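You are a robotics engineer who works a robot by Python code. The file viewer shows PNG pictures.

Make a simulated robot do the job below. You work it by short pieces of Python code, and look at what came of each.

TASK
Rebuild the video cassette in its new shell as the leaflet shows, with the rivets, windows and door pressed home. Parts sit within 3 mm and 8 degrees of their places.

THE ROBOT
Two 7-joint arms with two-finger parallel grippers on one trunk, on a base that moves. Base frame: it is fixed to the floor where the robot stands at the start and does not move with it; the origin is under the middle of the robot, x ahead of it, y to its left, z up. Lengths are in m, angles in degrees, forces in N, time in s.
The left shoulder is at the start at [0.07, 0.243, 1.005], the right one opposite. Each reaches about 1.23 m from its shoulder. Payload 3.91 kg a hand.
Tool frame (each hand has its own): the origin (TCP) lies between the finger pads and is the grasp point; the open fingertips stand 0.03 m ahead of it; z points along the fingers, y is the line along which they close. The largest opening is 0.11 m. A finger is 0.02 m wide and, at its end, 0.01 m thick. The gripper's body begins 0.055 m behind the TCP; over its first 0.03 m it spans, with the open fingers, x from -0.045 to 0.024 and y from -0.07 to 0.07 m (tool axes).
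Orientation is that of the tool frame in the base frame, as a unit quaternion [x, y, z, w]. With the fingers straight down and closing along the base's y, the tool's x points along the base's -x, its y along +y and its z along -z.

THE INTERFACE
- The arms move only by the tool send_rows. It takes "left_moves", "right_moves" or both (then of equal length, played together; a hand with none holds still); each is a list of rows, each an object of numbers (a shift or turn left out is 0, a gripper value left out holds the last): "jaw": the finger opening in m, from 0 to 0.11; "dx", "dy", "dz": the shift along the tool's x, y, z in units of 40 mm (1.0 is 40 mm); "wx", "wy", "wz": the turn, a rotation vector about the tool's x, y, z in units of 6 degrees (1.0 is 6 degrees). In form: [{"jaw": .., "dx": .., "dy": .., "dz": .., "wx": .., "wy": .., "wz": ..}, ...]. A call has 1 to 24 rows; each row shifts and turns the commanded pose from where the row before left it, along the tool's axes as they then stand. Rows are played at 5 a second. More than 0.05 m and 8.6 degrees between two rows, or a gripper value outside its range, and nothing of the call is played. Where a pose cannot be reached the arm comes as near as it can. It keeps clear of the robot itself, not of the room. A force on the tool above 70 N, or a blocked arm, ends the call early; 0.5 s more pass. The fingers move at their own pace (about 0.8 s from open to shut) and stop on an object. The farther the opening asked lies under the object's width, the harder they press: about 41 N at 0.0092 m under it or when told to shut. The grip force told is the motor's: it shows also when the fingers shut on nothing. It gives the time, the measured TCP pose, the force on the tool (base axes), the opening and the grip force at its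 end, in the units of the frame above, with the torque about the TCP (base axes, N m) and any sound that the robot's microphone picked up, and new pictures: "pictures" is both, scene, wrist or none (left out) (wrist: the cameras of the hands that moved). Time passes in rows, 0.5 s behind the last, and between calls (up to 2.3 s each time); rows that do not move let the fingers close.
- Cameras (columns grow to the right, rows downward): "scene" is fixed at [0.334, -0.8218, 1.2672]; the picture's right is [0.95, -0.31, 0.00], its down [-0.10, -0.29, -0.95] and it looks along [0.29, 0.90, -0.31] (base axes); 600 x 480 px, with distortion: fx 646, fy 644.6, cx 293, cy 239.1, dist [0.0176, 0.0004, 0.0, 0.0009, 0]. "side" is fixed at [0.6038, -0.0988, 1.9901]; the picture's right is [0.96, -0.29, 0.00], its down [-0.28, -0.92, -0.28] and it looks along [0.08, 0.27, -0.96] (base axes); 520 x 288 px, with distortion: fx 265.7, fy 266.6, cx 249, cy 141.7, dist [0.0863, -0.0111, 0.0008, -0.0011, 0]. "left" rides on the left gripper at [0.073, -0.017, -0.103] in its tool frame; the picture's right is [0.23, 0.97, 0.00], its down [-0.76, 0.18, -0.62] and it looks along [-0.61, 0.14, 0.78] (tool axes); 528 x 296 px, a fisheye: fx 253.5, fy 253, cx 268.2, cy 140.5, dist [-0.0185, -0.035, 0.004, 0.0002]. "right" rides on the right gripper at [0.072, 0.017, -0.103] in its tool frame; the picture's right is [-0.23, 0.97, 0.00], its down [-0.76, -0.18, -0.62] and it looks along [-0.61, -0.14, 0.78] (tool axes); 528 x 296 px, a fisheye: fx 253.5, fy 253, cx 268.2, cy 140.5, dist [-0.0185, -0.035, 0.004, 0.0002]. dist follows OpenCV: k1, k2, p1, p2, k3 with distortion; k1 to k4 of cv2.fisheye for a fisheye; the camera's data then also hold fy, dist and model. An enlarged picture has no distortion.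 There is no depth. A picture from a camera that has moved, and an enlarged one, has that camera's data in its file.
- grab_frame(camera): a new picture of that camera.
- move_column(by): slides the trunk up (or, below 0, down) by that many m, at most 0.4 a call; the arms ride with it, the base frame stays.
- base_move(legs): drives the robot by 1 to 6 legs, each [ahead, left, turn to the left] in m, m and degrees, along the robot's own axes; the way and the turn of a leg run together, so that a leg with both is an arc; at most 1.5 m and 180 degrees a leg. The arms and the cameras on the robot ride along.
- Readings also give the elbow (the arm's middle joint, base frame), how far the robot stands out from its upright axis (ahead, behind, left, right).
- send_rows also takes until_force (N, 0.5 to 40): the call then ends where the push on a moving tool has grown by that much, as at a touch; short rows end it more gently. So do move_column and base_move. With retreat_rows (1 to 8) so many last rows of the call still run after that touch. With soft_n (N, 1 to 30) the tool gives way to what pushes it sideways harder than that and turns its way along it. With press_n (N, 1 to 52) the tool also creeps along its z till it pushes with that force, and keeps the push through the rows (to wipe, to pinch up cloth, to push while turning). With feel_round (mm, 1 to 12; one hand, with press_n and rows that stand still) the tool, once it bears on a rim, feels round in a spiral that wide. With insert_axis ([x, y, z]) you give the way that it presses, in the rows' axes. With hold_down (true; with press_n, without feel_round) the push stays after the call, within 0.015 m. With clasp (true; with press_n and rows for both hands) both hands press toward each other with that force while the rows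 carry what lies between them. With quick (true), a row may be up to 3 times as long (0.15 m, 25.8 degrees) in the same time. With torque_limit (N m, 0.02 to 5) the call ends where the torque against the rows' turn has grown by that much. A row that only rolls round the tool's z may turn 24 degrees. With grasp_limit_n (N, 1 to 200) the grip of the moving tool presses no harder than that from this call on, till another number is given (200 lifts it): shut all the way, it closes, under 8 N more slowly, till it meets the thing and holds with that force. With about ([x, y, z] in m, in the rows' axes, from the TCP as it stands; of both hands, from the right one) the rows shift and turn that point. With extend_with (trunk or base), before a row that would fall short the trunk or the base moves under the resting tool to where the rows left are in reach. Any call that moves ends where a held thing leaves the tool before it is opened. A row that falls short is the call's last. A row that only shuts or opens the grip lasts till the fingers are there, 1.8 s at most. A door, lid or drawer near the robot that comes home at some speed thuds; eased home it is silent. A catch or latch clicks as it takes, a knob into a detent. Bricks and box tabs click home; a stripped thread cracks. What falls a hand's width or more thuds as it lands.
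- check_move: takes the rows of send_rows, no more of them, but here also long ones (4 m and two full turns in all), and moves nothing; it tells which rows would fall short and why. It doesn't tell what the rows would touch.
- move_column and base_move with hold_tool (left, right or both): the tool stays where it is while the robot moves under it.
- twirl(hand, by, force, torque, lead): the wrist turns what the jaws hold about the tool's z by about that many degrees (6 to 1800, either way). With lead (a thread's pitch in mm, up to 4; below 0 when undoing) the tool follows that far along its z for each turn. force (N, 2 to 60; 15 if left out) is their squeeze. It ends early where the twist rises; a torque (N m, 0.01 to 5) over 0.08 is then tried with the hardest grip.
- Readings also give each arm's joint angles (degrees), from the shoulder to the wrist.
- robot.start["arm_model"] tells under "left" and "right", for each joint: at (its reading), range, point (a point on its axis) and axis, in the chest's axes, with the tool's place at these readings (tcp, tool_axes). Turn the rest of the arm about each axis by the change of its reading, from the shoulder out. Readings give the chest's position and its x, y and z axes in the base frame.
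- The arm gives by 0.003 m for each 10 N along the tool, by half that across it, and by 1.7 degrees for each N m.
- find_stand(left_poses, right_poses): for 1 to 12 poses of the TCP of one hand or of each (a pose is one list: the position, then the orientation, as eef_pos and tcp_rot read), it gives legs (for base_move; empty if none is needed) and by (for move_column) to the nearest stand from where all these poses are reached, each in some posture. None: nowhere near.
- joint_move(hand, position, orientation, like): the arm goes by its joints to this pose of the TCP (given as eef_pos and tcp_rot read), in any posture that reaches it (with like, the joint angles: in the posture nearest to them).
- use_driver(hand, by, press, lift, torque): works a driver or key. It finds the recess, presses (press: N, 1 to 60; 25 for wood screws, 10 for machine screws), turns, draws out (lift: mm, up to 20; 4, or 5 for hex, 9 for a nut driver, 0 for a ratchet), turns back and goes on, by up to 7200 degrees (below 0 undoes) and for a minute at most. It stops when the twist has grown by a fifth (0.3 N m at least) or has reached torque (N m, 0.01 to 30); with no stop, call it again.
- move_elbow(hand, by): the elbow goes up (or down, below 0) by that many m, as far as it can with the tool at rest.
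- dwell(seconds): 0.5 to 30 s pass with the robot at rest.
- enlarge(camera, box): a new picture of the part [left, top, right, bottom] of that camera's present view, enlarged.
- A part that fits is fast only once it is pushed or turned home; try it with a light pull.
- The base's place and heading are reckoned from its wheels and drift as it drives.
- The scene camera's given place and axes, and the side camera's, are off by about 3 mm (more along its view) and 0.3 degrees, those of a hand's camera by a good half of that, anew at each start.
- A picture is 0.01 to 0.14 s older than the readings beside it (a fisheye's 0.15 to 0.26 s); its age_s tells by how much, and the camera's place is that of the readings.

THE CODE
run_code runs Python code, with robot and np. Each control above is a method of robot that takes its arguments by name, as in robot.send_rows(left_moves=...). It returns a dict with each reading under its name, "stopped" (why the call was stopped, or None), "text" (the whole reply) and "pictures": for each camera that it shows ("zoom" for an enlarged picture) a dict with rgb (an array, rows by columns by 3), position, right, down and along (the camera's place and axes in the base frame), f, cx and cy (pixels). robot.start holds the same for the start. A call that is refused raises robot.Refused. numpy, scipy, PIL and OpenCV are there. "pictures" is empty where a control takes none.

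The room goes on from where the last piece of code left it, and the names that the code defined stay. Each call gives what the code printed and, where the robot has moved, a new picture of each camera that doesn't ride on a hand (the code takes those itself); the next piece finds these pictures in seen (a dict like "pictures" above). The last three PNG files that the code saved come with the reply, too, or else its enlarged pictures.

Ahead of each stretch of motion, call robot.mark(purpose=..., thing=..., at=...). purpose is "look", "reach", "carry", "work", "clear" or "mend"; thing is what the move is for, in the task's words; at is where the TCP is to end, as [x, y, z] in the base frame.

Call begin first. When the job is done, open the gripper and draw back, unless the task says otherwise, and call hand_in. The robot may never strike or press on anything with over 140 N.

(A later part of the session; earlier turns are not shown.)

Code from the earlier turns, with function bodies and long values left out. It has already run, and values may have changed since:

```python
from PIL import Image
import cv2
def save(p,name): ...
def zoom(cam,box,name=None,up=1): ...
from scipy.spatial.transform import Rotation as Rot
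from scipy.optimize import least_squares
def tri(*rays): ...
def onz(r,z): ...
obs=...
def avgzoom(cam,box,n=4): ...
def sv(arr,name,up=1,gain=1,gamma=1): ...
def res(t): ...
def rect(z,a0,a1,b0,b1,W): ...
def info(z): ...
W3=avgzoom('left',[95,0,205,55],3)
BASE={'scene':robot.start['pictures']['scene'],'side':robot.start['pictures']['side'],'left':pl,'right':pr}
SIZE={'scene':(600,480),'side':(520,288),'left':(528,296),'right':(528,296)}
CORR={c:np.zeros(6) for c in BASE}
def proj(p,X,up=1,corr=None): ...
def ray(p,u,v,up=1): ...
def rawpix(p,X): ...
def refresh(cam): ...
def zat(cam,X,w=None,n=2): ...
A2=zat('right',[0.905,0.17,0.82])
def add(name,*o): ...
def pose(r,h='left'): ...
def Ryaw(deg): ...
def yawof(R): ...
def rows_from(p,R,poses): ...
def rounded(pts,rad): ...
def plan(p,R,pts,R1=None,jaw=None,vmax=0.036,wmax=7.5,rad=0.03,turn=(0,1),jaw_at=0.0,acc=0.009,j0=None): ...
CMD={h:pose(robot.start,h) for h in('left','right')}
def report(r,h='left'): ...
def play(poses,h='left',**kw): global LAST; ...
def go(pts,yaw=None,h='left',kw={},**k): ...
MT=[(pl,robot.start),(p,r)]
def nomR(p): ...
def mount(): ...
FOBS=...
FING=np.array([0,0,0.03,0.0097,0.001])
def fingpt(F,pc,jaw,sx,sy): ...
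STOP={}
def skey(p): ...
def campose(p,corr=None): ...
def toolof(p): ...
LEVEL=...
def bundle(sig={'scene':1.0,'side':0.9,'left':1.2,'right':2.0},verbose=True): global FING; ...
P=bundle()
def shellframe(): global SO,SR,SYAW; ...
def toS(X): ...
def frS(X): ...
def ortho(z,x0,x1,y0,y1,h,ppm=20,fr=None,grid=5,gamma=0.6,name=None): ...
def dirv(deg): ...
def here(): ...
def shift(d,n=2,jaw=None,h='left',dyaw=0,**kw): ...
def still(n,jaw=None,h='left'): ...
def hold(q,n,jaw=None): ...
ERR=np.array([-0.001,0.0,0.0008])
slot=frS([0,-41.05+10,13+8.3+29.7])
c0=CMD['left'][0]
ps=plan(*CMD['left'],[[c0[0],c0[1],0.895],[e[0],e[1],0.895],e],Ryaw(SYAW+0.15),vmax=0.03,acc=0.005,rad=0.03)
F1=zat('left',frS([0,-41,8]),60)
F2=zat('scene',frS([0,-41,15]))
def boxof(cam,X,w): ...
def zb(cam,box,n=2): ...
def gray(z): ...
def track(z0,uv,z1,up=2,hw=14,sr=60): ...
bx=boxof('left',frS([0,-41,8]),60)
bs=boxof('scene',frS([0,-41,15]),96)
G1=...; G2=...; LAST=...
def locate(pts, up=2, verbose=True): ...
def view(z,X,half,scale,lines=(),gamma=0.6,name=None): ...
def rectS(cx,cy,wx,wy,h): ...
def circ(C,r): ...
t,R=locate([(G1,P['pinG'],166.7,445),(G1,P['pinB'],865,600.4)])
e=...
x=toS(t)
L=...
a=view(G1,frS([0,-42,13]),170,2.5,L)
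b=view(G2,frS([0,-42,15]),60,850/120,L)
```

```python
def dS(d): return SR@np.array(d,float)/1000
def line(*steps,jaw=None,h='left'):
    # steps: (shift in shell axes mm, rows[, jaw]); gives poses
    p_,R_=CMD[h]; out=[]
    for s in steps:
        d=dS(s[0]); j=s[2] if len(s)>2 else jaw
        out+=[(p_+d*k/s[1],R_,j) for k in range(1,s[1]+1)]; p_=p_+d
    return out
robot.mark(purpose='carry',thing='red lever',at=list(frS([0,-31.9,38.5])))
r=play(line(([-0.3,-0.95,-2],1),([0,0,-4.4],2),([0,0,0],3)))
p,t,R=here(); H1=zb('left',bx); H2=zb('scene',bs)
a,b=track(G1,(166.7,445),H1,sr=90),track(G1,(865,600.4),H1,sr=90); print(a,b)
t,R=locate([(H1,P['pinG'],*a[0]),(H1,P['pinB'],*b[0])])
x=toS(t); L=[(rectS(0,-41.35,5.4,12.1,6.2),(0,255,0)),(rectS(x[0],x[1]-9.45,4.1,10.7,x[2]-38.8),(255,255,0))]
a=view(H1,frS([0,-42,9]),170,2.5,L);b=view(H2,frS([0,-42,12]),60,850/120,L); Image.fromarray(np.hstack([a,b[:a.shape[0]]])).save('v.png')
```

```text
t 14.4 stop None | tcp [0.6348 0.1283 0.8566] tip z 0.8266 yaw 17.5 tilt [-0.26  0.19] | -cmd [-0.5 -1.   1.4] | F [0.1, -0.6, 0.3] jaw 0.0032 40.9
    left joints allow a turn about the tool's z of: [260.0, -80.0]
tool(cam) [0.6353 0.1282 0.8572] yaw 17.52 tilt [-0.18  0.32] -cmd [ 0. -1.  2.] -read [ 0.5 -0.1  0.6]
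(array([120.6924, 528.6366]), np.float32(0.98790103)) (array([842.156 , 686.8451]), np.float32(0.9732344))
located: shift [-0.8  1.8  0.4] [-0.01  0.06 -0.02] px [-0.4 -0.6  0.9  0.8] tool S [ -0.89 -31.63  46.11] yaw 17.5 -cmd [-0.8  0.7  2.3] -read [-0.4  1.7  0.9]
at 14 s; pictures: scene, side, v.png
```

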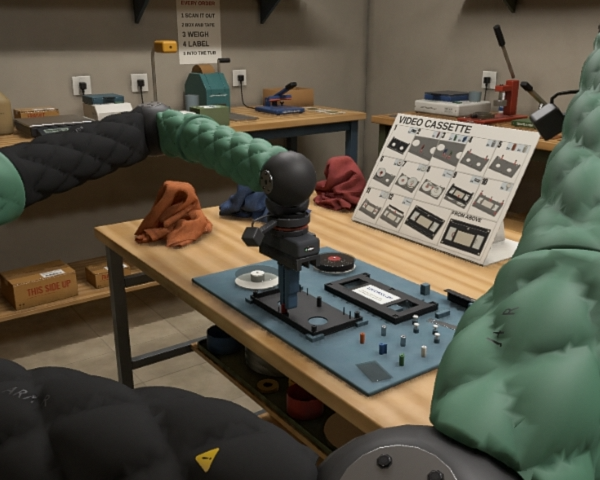

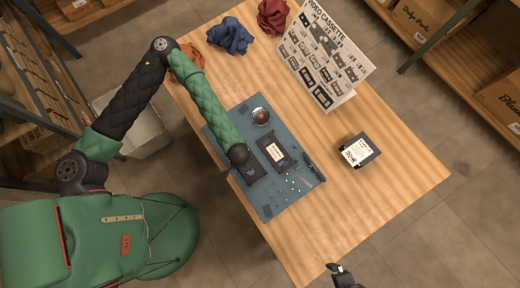

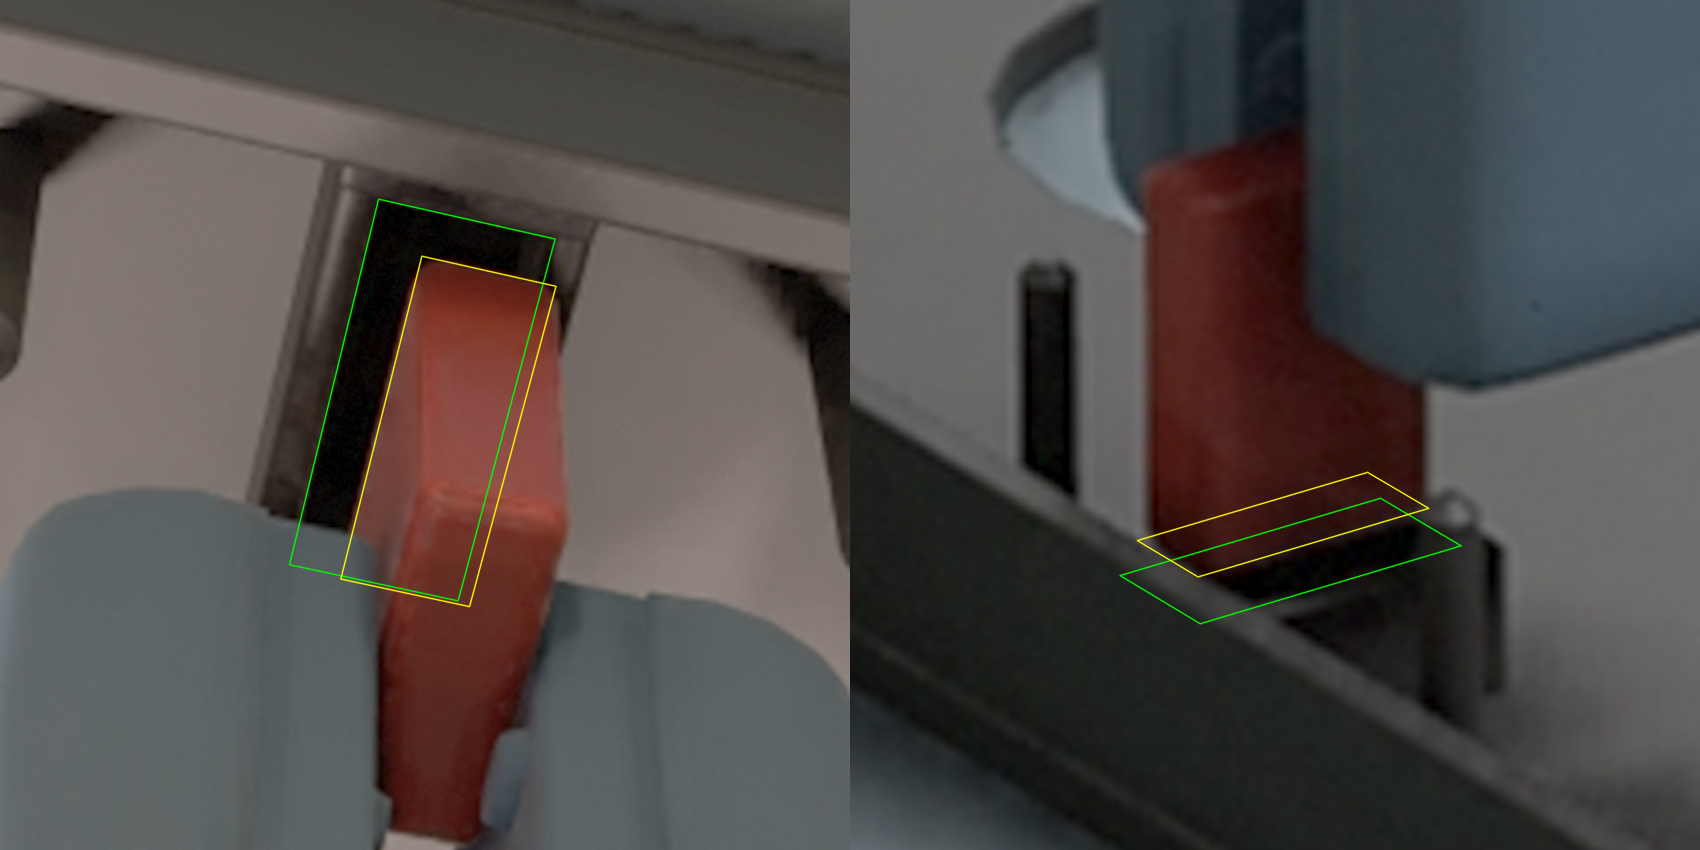

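```python
r=play(line(([0.85,-0.3,0],1),([0,0,0],1),([0,0,-2.4],3),([0,0,-4.6],4),([0,0,0],2)),until_force=3)
p,t,R=here(); I1=zb('left',bx); I2=zb('scene',bs)
sv(I1['rgb'],'i1.png',2,gamma=0.6); view(I2,frS([0,-42,12]),80,5,name='i2.png');
```

```text
t 17.2 stop None | tcp [0.6361 0.1275 0.8506] tip z 0.8206 yaw 17.5 tilt [-0.26  0.19] | -cmd [ 0.9 -0.9  2.4] | F [0.2, 0.6, 0.2] jaw 0.0032 40.6
    left joints allow a turn about the tool's z of: [260.0, -80.0]
tool(cam) [0.6346 0.1283 0.8492] yaw 17.41 tilt [-0.3   0.16] -cmd [-0.7 -0.   1. ] -read [-1.5  0.8 -1.4]
at 17 s; pictures: scene, side, i1.png, i2.png
```

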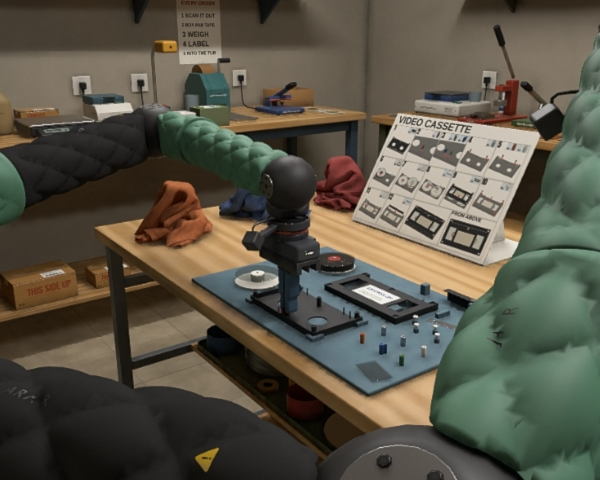

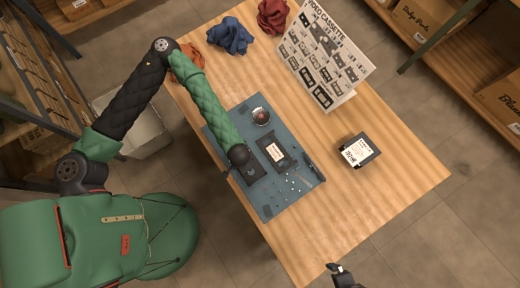

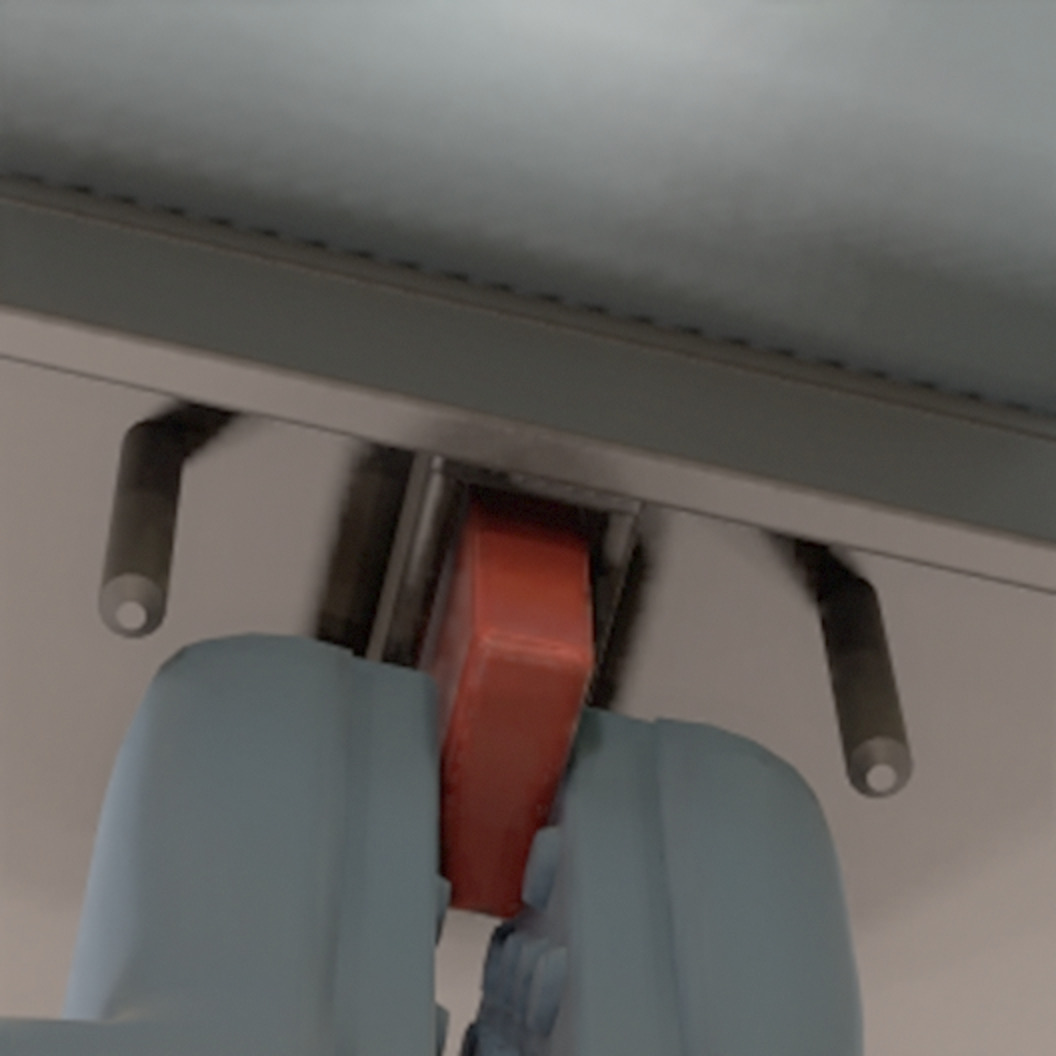

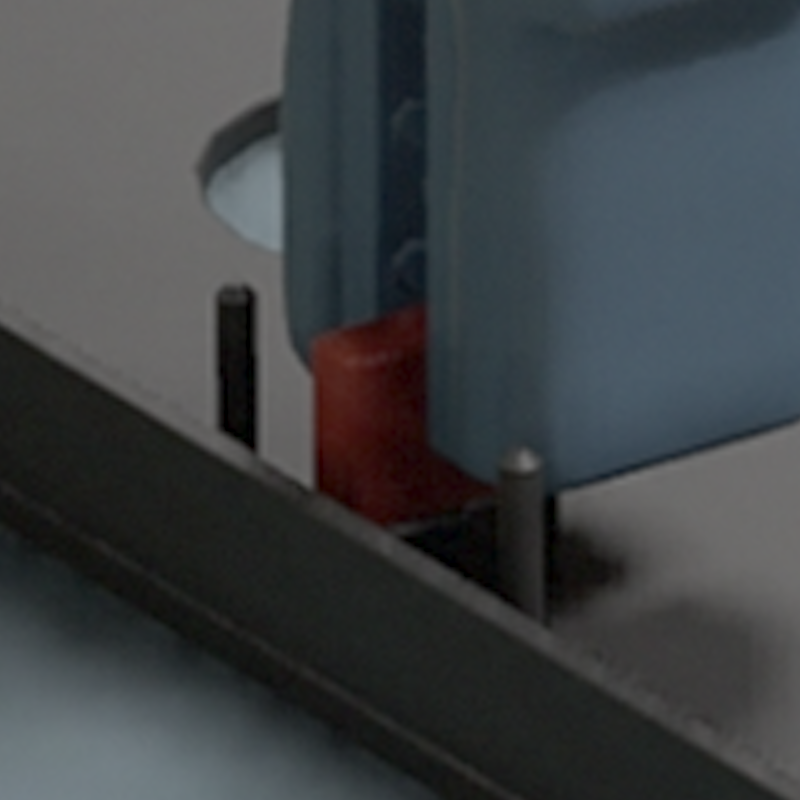

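```python
t,R=locate([(I1,P['pinG'],130,614),(I1,P['pinB'],881,778)])
refresh('side'); refresh('scene')
J1=zat('side',(P['blue']+P['green'])/2,n=4); J2=zat('scene',(P['blue']+P['green'])/2,n=4)
def frW(C): return lambda X: np.array(C)+np.array(X,float)/1000
ims=[]
for k in('blue','green'):
    ims.append(np.hstack([ortho(z,-12,12,-12,12,0,ppm=18,fr=frW(P[k]),gamma=0.7) for z in(J1,J2,A2)]))
Image.fromarray(np.vstack(ims)).save('v.png')
```

```text
located: shift [0.3 0.9 1.3] [ 0.05 -0.02  0.04] px [-0.1 -0.1  0.6  0.2] tool S [ -0.17 -31.45  39.09] yaw 17.45 -cmd [-0.4  0.9  2.3] -read [-1.3  1.8 -0.1]
at 17 s; pictures: v.png
```

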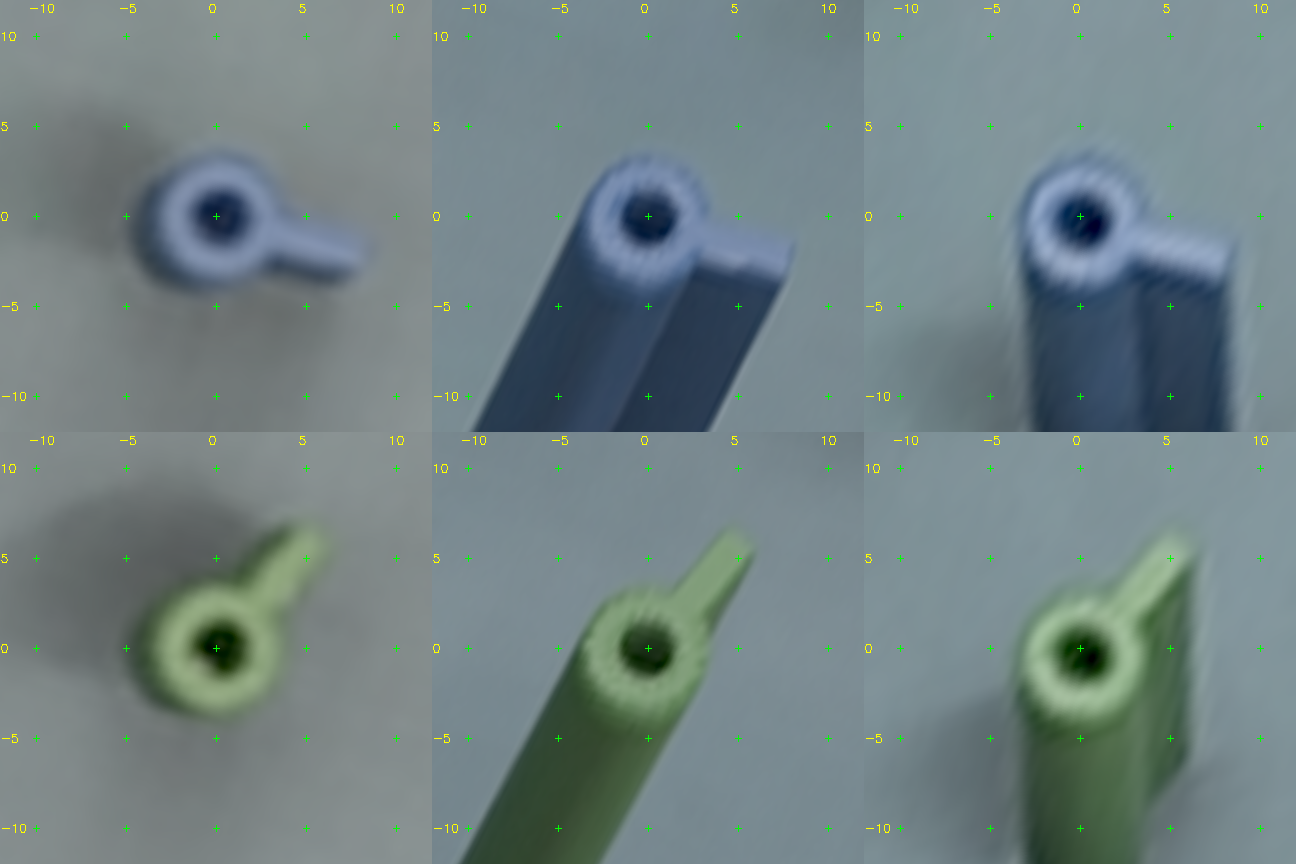

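```python
ERR=np.array([-0.0006,0.0003,0.0018])
robot.mark(purpose='clear',thing='red lever',at=list(frS([0,-31.5,60])))
r=play(line(([0,0,0],2,0.0072),([0,0,4],1),([0,0,7],1)))
def travel(des,yaw,zc=0.895,jaw=None,n=3,vmax=0.032,jaw_at=0.15,turn=(0.08,0.85),rad=0.03):
    c0=CMD['left'][0]; e=np.array(des)-ERR
    ps=plan(*CMD['left'],[[c0[0],c0[1],max(zc,c0[2]+1e-4)],[e[0],e[1],max(zc,e[2]+1e-4)],e],Ryaw(yaw),jaw=jaw,jaw_at=jaw_at,vmax=vmax,acc=0.006,rad=rad,turn=turn)
    return play(ps+hold(ps[-1],n))
yb=-16-18
des=P['blue']-0.0063*dirv(yb)+[0,0,0.0297+0.007]
robot.mark(purpose='reach',thing='blue pawl',at=list(des-[0,0,0.0127]))
r=travel(des,yb,zc=0.89,jaw=0.016)
p,t,R=here()
K1=zat('left',P['blue']-[0,0,0.002],56); sv(K1['rgb'],'k1.png',2,gamma=0.7)
K2=zat('scene',P['blue']); sv(K2['rgb'],'k2.png',2,gamma=0.7)
K3=zat('scene',frS([0,-42,12])); view(K3,frS([0,-42,12]),80,5,name='k3.png');
```

```text
t 18.7 stop None | tcp [0.6341 0.1278 0.8601] tip z 0.8301 yaw 17.6 tilt [0.32 0.17] | -cmd [-1.1 -0.6  0.9] | F [-1.0, 1.4, 0.2] jaw 0.0064 0.1
    left joints allow a turn about the tool's z of: [260.0, -80.0]
t 21.9 stop None | tcp [ 0.7195 -0.0355  0.859 ] tip z 0.8290 yaw -34.2 tilt [0.18 0.19] | -cmd [-1.3  0.5 -0.7] | F [-0.2, -0.1, 0.1] jaw 0.0164 0.1
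    left joints allow a turn about the tool's z of: [210.0, -130.0]
tool(cam) [ 0.721  -0.0366  0.8596] yaw -34.11 tilt [0.09 0.17] -cmd [ 0.2 -0.7 -0.1] -read [ 1.5 -1.1  0.6]
at 22 s; pictures: scene, side, k1.png, k2.png, k3.png
```

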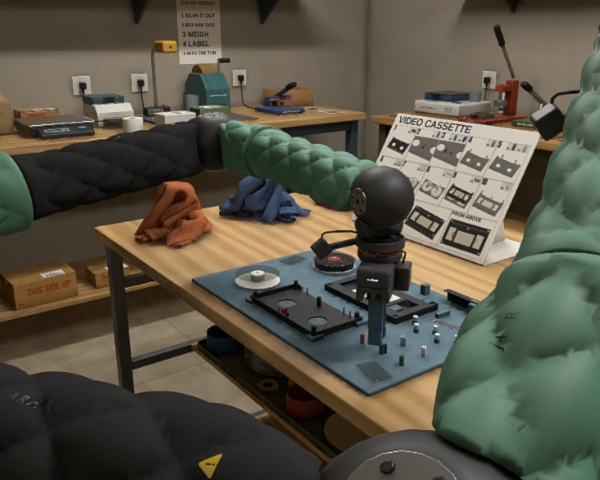

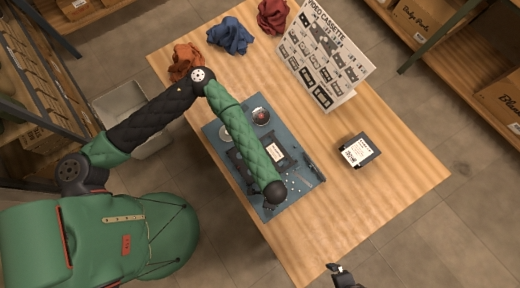

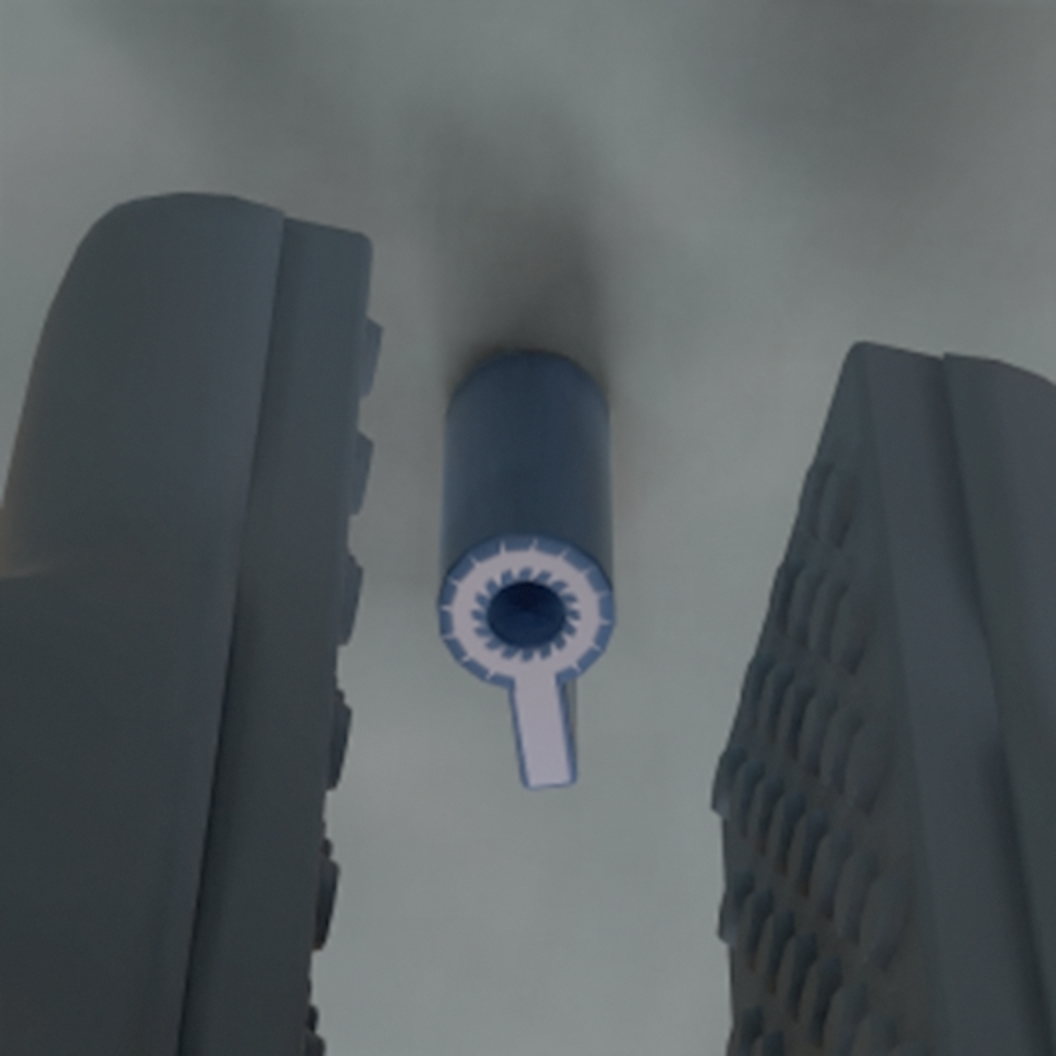

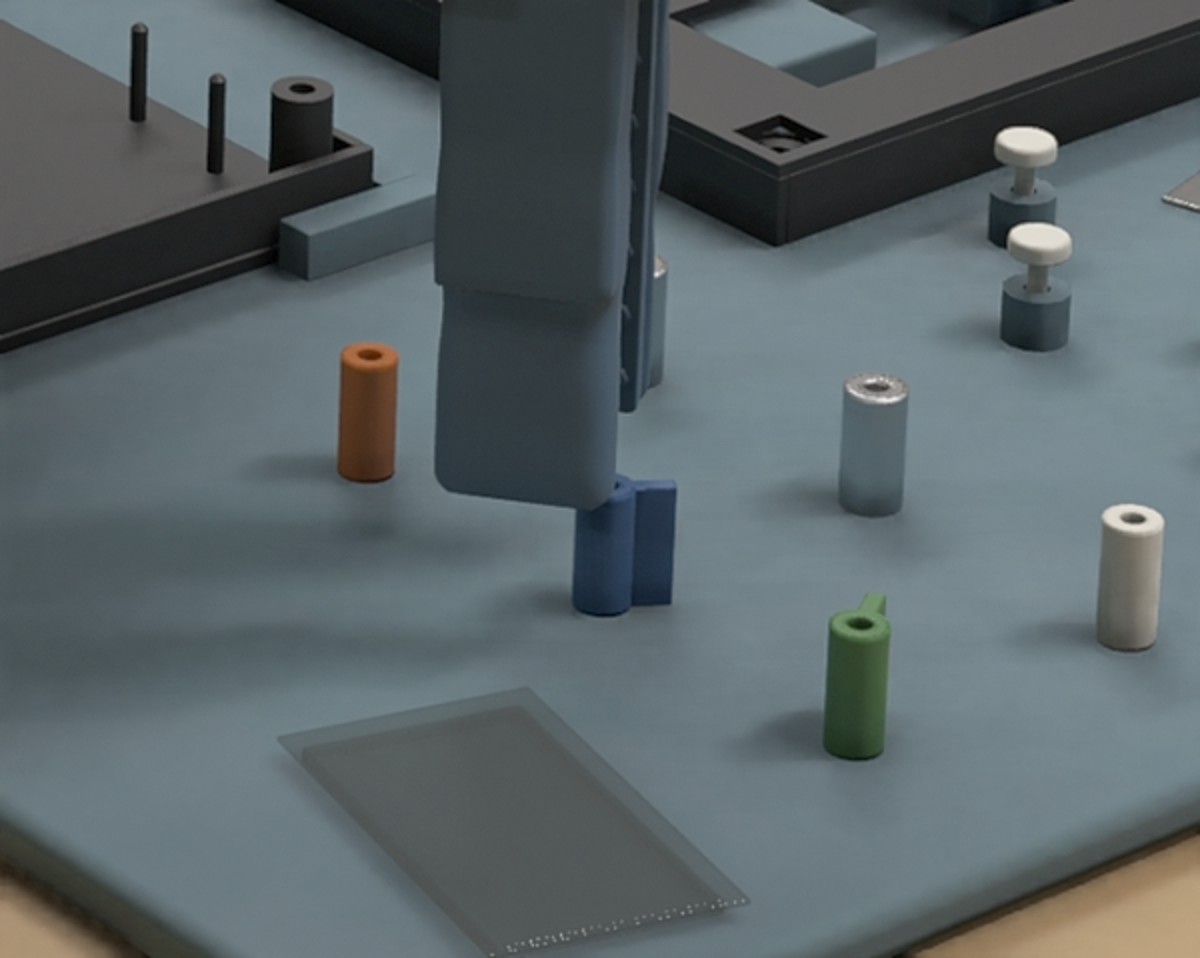

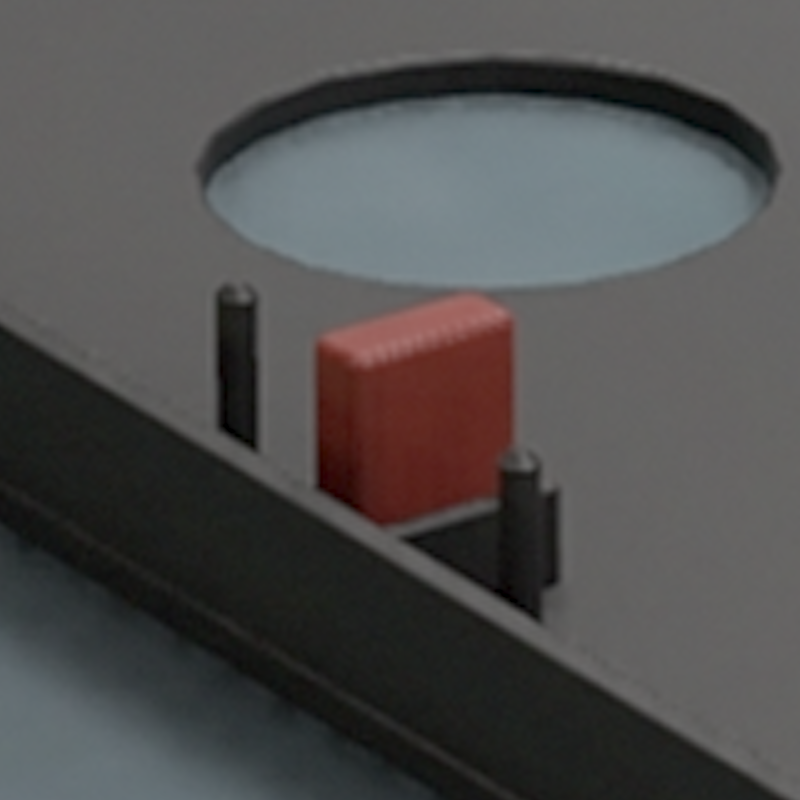

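```python
from scipy.ndimage import map_coordinates, gaussian_filter
from scipy.optimize import minimize
def fitcircle(z,C,radii,search=3.0,arc=None,sign=None):
    ppm=12; Rm=max(radii)+search+1.5; n=int(2*Rm*ppm); ax=(np.arange(n)-n/2)/ppm; A,B=np.meshgrid(ax,ax)
    uv=proj(z,np.array(C)+np.stack([A.ravel(),B.ravel(),0*A.ravel()],1)/1000).reshape(n,n,2).astype(np.float32)
    im=cv2.remap(np.asarray(z['rgb'],np.float32),uv[...,0],uv[...,1],cv2.INTER_CUBIC,borderMode=cv2.BORDER_REPLICATE)
    im=np.log(np.clip(im,0,None)+12); im=gaussian_filter(im,(1.2,1.2,0)); gy,gx=np.gradient(im,axis=(0,1))
    th=np.radians(np.linspace(*(arc or (0,360)),72,endpoint=False)); c,s=np.cos(th),np.sin(th)
    def score(o):
        o=np.atleast_2d(o); tot=0
        for i,r_ in enumerate(radii):
            xs=(o[:,:1]+r_*c)*ppm+n/2; ys=(o[:,1:]+r_*s)*ppm+n/2
            g_=np.stack([map_coordinates(gx[...,k],[ys,xs],order=1)*c+map_coordinates(gy[...,k],[ys,xs],order=1)*s for k in range(3)],-1)
            m=np.linalg.norm(g_,axis=-1) if sign is None or sign[i]==0 else np.clip(sign[i]*g_.mean(-1),0,None)
            tot=tot+np.sqrt(m+1e-4).mean(1)
        return tot
    gs=np.arange(-search,search+.01,0.15); O=np.array([(a,b) for a in gs for b in gs]); o=O[score(O).argmax()]
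    o=minimize(lambda o:-score(o)[0],o,method='Nelder-Mead',options=dict(xatol=0.01,fatol=1e-6,initial_simplex=[o,o+[.1,0],o+[0,.1]])).x
    X=np.array(C)+[o[0]/1000,o[1]/1000,0]; return X,proj(z,X,2)[0],score(o)[0]
RAD={k:([1.55,3.5],[1,0]) for k in('blue','green','orange','white')}; RAD.update({k:([1.55,3.9],[1,0]) for k in('steel1','steel2')})
RAD.update({k:([1.6,4.15],[1,0]) for k in LEVEL[0]}); RAD.update({k:([4.0],[-1]) for k in LEVEL[2]}); RAD.update({k:([0.5],[-1]) for k in LEVEL[1]})
def visible(X):
    u,v=rawpix(BASE['left'],X); return 40<u<490 and -25<v<175
def spot(keys,w=44,search=3.0,name='spot.png'):
    out=[];ims=[]
    for k in keys:
        z=zat('left',P[k],w,n=1); X,uv,sc=fitcircle(z,P[k],RAD[k][0],search,sign=RAD[k][1]); out.append((z,P[k],*uv)); print(k,((X-P[k])*1000).round(2),round(sc,2))
        half=0.007*z['f']/np.linalg.norm(P[k]-z['position']); ims.append(cv2.resize(view(z,X,half,150/half,[(circ(X,r_),(0,255,0)) for r_ in RAD[k][0]]),(300,300)))
    Image.fromarray(np.hstack(ims)).save(name); return out
print([k for k in RAD if visible(P[k])])
sp=spot(['blue','green','orange','steel1','white'])
sv(p['rgb'],'w.png',2)
```

```text
['blue', 'green', 'orange', 'white', 'steel1', 'steel2', 'post_fr', 'riv1', 'riv2', 'pinR1', 'pinR2']
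blue [ 1.76 -1.05  0.  ] 0.86
green [ 0.24 -0.04  0.  ] 0.25
orange [ 1.71 -1.51  0.  ] 0.92
steel1 [ 1.4  -1.76  0.  ] 0.67
white [ 1.35 -0.58  0.  ] 0.91
at 22 s; pictures: spot.png, w.png
```

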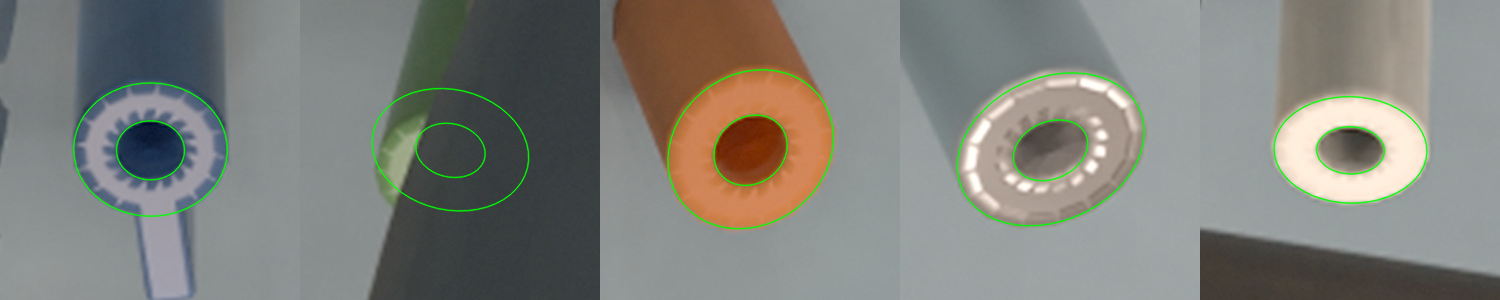

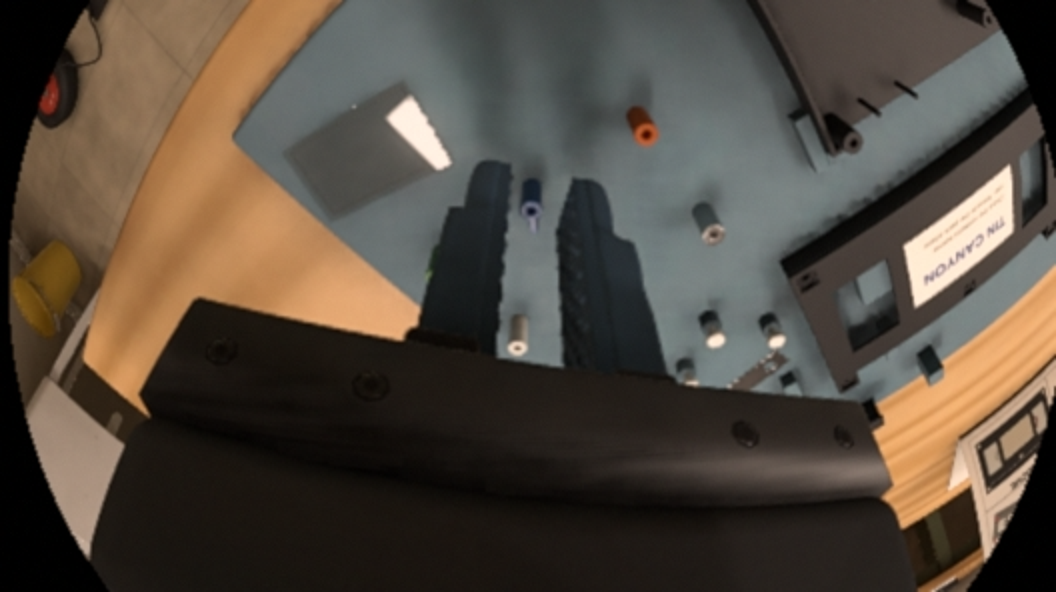

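```python
sp.pop(1); keys=['blue','orange','steel1','white']
sp2=spot(['post_fr','riv1','riv2','pinR1','pinR2'])
for k,o in zip(keys+['post_fr','riv1','riv2'],sp+sp2): add(k,(o[0],o[2],o[3],2))
add('pinG',(G1,166.7,445,2),(I1,130,614,2)); add('pinB',(G1,865,600.4,2),(I1,881,778,2))
# sharpen the fixed cameras' points by the circle fit
for k in list(RAD):
    if k in LEVEL[1]: continue
    for i,o in enumerate(obs.get(k,[])):
        if o[0]['cam'] in('scene','side') or o[0] is W3:
            C=onz(ray(*o),P[k][2]); X,uv,sc=fitcircle(o[0],C,RAD[k][0] if o[0]['cam']=='left' or k in LEVEL[2] else RAD[k][0][:1],0.6,sign=RAD[k][1])
            if np.linalg.norm(X-C)<0.0007 and k not in LEVEL[2]: obs[k][i]=(o[0],*uv,2)
MT[:]=list({skey(a):(a,b) for a,b in MT}.values()); MNT=mount(); print(MNT[0],MNT[2].std(0))
PRI={}
def setpri():
    for a,b in MT:
        R_=nomR(a)@MNT[1].T; t_=a['position']-R_@MNT[0]; pm,Rm=pose(b)
        PRI[skey(a)]=np.r_[0.6*(pm-t_),0.5*Rot.from_matrix(Rm@R_.T).as_rotvec()]
setpri()
import inspect
def bundle(sig={'scene':1.0,'side':0.9,'left':1.2,'right':2.0},verbose=True):
    global FING
    setpri()
    names=[k for k in obs if len(obs[k])>=2]; cams=list(CORR)
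    flat=[(i,k,o) for i,k in enumerate(names) for o in obs[k]]; al=[o for _,_,o in flat]+FOBS; nf=len(flat)
    stops=sorted({skey(o[0]) for o in al if o[0]['cam'] in('left','right')}|{skey(o[4]) for o in FOBS}); ns=len(stops)
    D0=np.array([PRI.get(s,np.zeros(6)) for s in stops])
    x0=np.concatenate([CORR[c] for c in cams]+[FING]+[STOP.get(s,np.zeros(6)) for s in stops]+[P[k] if k in P else tri(*[ray(*a) for a in obs[k]])[0] for k in names])
    Rn=np.array([nomR(o[0]) for o in al]); On=np.array([o[0]['position'] for o in al]); ci=np.array([cams.index(o[0]['cam']) for o in al]); pi=np.array([i for i,_,_ in flat])
    si=np.array([stops.index(skey(o[0])) if o[0]['cam'] in('left','right') else ns for o in al])
    fs=np.array([stops.index(skey(o[4])) for o in FOBS]); fR=np.array([nomR(o[4])@MNT[1].T for o in FOBS]); fO=np.array([o[4]['position'] for o in FOBS]); fj=np.array([o[5:8] for o in FOBS])
    K=np.array([[o[0]['f'],o[0]['cx'],o[0]['cy']] for o in al]); uv=np.array([[(o[1]+.5)/o[3]-.5,(o[2]+.5)/o[3]-.5] for o in al])
    sg=np.array([sig[o[0]['cam']] for o in al]); lv=[[names.index(k) for k in G if k in names] for G in LEVEL]
    cs=np.array([np.repeat((0.003,0.005) if c in('scene','side') else (0.0017,0.003),3) for c in cams])
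    def f(x,full=False):
        C=x[:24].reshape(4,6);F=x[24:29];D=np.vstack([x[29:29+6*ns].reshape(-1,6),np.zeros(6)]);Pp=x[29+6*ns:].reshape(-1,3)
        DR=Rot.from_rotvec(D[:,3:]).as_matrix()
        loc=np.stack([F[0]+fj[:,1]*F[3],F[1]+fj[:,2]*(fj[:,0]/2+F[4]),F[2]+0*fj[:,0]],1)-MNT[0]
        X=np.vstack([Pp[pi],fO+D[fs,:3]+np.einsum('nij,nj->ni',DR[fs]@fR,loc)])
        Y=np.einsum('nij,ni->nj',DR[si]@Rn,X-On-D[si,:3])-C[ci,:3]; Y=np.einsum('nij,ni->nj',Rot.from_rotvec(C[:,3:]).as_matrix()[ci],Y)
        e=K[:,1:]+K[:,:1]*Y[:,:2]/Y[:,2:]-uv
        if full: return e*Y[:,2:]/K[:,:1]*1000
        e=e/sg[:,None]; n=np.linalg.norm(e,axis=1,keepdims=True); e=e/(1+(n/2)**2)**0.25
        return np.concatenate([e.ravel(),(C/cs).ravel(),(F-[0,0,0.03,0.0097,0.001])/[0.0003,0.0003,0.0005,0.0005,0.001],((D[:ns]-D0)/np.repeat((0.0006,0.0012),3)).ravel()]+[(Pp[G,2]-Pp[G,2].mean())/0.00007 for G in lv if len(G)>1])
    s=least_squares(f,x0,x_scale=1e-3,max_nfev=25)
    for i,c in enumerate(cams): CORR[c]=s.x[6*i:6*i+6]
    for i,k in enumerate(stops): STOP[k]=s.x[29+6*i:35+6*i]
    FING=s.x[24:29]; P.update(dict(zip(names,s.x[29+6*ns:].reshape(-1,3)))); shellframe()
    if verbose:
        for c in cams: print(c,CORR[c][:3]*1000,np.degrees(CORR[c][3:]))
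        print('stops',[((STOP[k]-d0)[:3]*1000).round(1).tolist() for k,d0 in zip(stops,D0)])
        print('FING',FING*1000,'shell',SO,SYAW)
        for k,o,e in zip([k for _,k,_ in flat]+['fing']*len(FOBS),al,f(s.x,True)):
            if np.linalg.norm(e)>(0.45 if o[0]['cam'] in('left','scene') else 1.5): print('  off',k,o[0]['cam'],e.round(1))
    return P
FOBS+=[(K1,373,235,2,p,.0164,1,-1),(K1,853,340,2,p,.0164,1,1),(F1,436,677,2,F1,.0032,1,-1)]
P=bundle()
for k in LEVEL[0]+LEVEL[1]+['holeL','holeR','blue']: print(k,toS(P[k]).round(2))
t,R=toolof(p); print('tool',t,'-cmd',(t-CMD['left'][0])*1000,'blue in tool',R.T@(P['blue']-t)*1000)
tip=onz(ray(K1,549,786,2),P['blue'][2])-P['blue']; print('fin',np.linalg.norm(tip),np.degrees(np.arctan2(tip[1],tip[0])),'yaw',yawof(R))
```

```text
post_fr [ 1.29 -1.95  0.  ] 1.07
riv1 [ 0.97 -1.71  0.  ] 0.29
riv2 [ 1.05 -1.56  0.  ] 0.28
pinR1 [-0.34 -1.65  0.  ] 0.28
pinR2 [-0.91 -2.7   0.  ] 0.24
[ 0.0728 -0.0186 -0.1039] [0.0012 0.001  0.0006]
scene [ 2.2498 -1.6567 -4.4382] [ 0.0331 -0.1632  0.1774]
side [ 0.8153  0.0702 -1.1643] [0.0533 0.1152 0.034 ]
left [ 1.9806 -0.9572  3.4232] [-0.0995 -0.056  -0.0164]
right [-0.2552  0.8241  0.7665] [-0.0671 -0.0363  0.0181]
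stops [[0.0, 0.0, 0.0], [0.1, -0.2, -0.0], [-0.3, 0.6, 0.1], [0.2, -0.1, -0.7], [-0.4, 0.3, 0.4], [0.2, -0.4, 0.1], [0.1, -0.1, -0.0]]
FING [ 0.0956 -0.0718 29.8239  9.661   0.773 ] shell [0.6655 0.138  0.8108] 17.397784655716237
  off post_fr right [ 1.3 -0.8]
  off sprhole left [0.1 0.5]
  off top_fl scene [-0.7  0.4]
  off fing scene [0.6 0.7]
  off fing scene [0.7 0.4]
post_nl [-86.46 -44.41  17.51]
post_fl [-86.36  44.37  17.5 ]
post_m [-0.06 32.02 17.5 ]
post_fr [86.44 44.4  17.49]
post_nr [ 86.38 -44.36  17.5 ]
pinB [-13.38 -43.32  13.87]
pinG [ 13.63 -43.39  13.87]
pinL1 [-70.9   43.19  13.89]
pinL2 [-51.92  45.28  13.88]
pinR1 [70.82 42.93 13.88]
pinR2 [51.81 45.25 13.88]
holeL [-45.02  -4.83   0.08]
holeR [44.92 -4.96 -0.12]
blue [187.69   5.18  13.24]
tool [ 0.7199 -0.0358  0.8598] -cmd [-0.8909  0.1559  0.0956] blue in tool [-7.6431  0.5199 35.7696]
fin 0.008201420521665484 -14.580028833557162 yaw -34.15607879284545
at 22 s; pictures: spot.png
```

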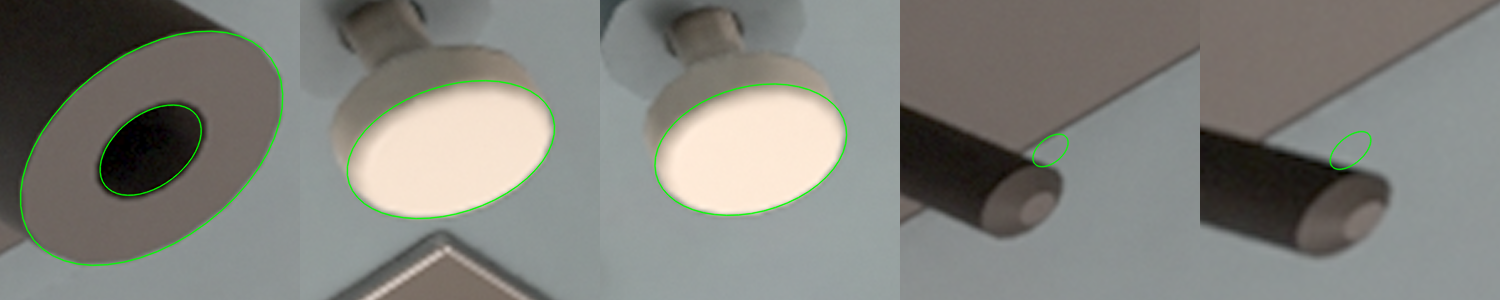

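```python
for k,o in zip(['pinR1','pinR2'],sp2[3:]):
    X,uv,sc=fitcircle(o[0],P[k],[0.5,1.1],0.7,sign=[-1,0]); print(k,(X-P[k])*1000,sc); add(k,(o[0],*uv,2))
def dT(d,R): return (SR.T@(R@np.array(d,float)))   # tool mm -> shell mm
rel=R.T@(P['blue']-t)*1000; d=dT([rel[0]+6.3,rel[1],0],R); dz=-(rel[2]-24.1)
robot.mark(purpose='reach',thing='blue pawl',at=list(t+dS(d+[0,0,dz])))
r=play(line((d+[0,0,-1.5],1),([0,0,(dz+1.5)*0.8],2),([0,0,(dz+1.5)*0.2],1),([0,0,0],2)))
p,t,R=here(); sp=spot(['blue','orange','steel1','post_fr']); t,R=locate(sp); print('in tool',R.T@(P['blue']-t)*1000)
```

```text
pinR1 [-0.1218 -0.3276  0.    ] 0.6322499428040345
pinR2 [-0.2145 -0.4583  0.    ] 0.6239848156166145
t 23.2 stop None | tcp [ 0.7205 -0.0356  0.8488] tip z 0.8188 yaw -34.2 tilt [0.18 0.19] | -cmd [-1.7  0.7  0.8] | F [-0.2, 0.1, 1.0] jaw 0.0164 0.1
    left joints allow a turn about the tool's z of: [210.0, -130.0]
tool(cam) [ 0.7219 -0.0351  0.8475] yaw -34.10 tilt [0.22 0.18] -cmd [-0.3  1.1 -0.5] -read [ 1.4  0.5 -1.3]
blue [-0.16  0.28  0.  ] 0.85
orange [-0.11  0.03  0.  ] 0.88
steel1 [-0.22  0.03  0.  ] 0.66
post_fr [-0.31 -0.37  0.  ] 1.07
located: shift [-0.2 -0.   0.8] [-0.    0.04 -0.05] px [ 0.3  0.4  0.2  0.3 -0.6 -0.9  0.3  0.3] tool S [182.11   1.74  37.49] yaw -34.16 -cmd [-0.6  1.   0.3] -read [ 1.1  0.4 -0.5]
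in tool [-6.4899 -0.8808 24.2571]
at 23 s; pictures: scene, side, spot.png
```

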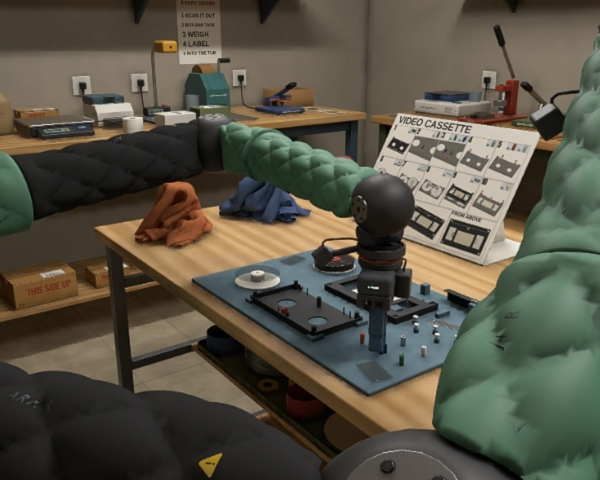

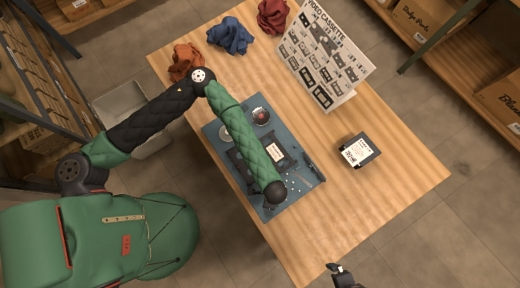

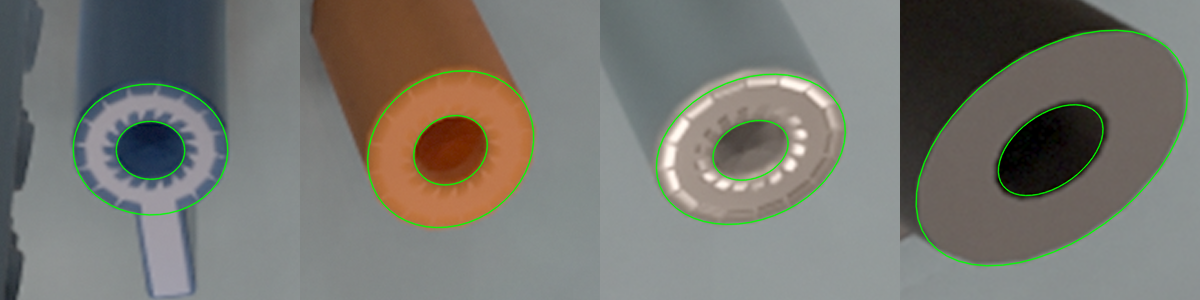

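```python
rel=R.T@(P['blue']-t)*1000; d=dT([0,rel[1]*0.9,0],R)
r=play(line((d,1,0.0105),([0,0,0],1),([0,0,0],3,0.0037)))
p,t,R=here(); sp=spot(['orange','steel1','post_fr']); t,R=locate(sp)
K4=zat('left',P['blue']-[0,0,0.004],56); sv(K4['rgb'],'k4.png',2,gamma=0.6)
K5=zat('scene',P['blue']); view(K5,P['blue'],90,5,name='k5.png');
```

```text
t 24.8 stop None | tcp [ 0.7204 -0.0366  0.8472] tip z 0.8172 yaw -34.0 tilt [0.1  0.33] | -cmd [-1.3  0.3 -0.8] | F [-0.3, 0.7, 0.6] jaw 0.0067 8.0
    left joints allow a turn about the tool's z of: [210.0, -130.0]
tool(cam) [ 0.7227 -0.0382  0.8479] yaw -34.17 tilt [0.1  0.39] -cmd [ 0.9 -1.2 -0.1] -read [ 2.3 -1.6  0.7]
orange [ 1.1 -1.2  0. ] 0.88
steel1 [ 1.11 -1.22  0.  ] 0.66
post_fr [ 1.11 -1.39  0.  ] 1.07
located: shift [-1.2  1.1  0.2] [0.02 0.02 0.07] px [ 0.2  0.1 -0.7 -0.2  0.6  0.3] tool S [183.74   1.11  37.31] yaw -34.1 -cmd [-0.2 -0.   0.1] -read [ 1.1 -0.4  0.9]
at 25 s; pictures: scene, side, spot.png, k4.png, k5.png
```

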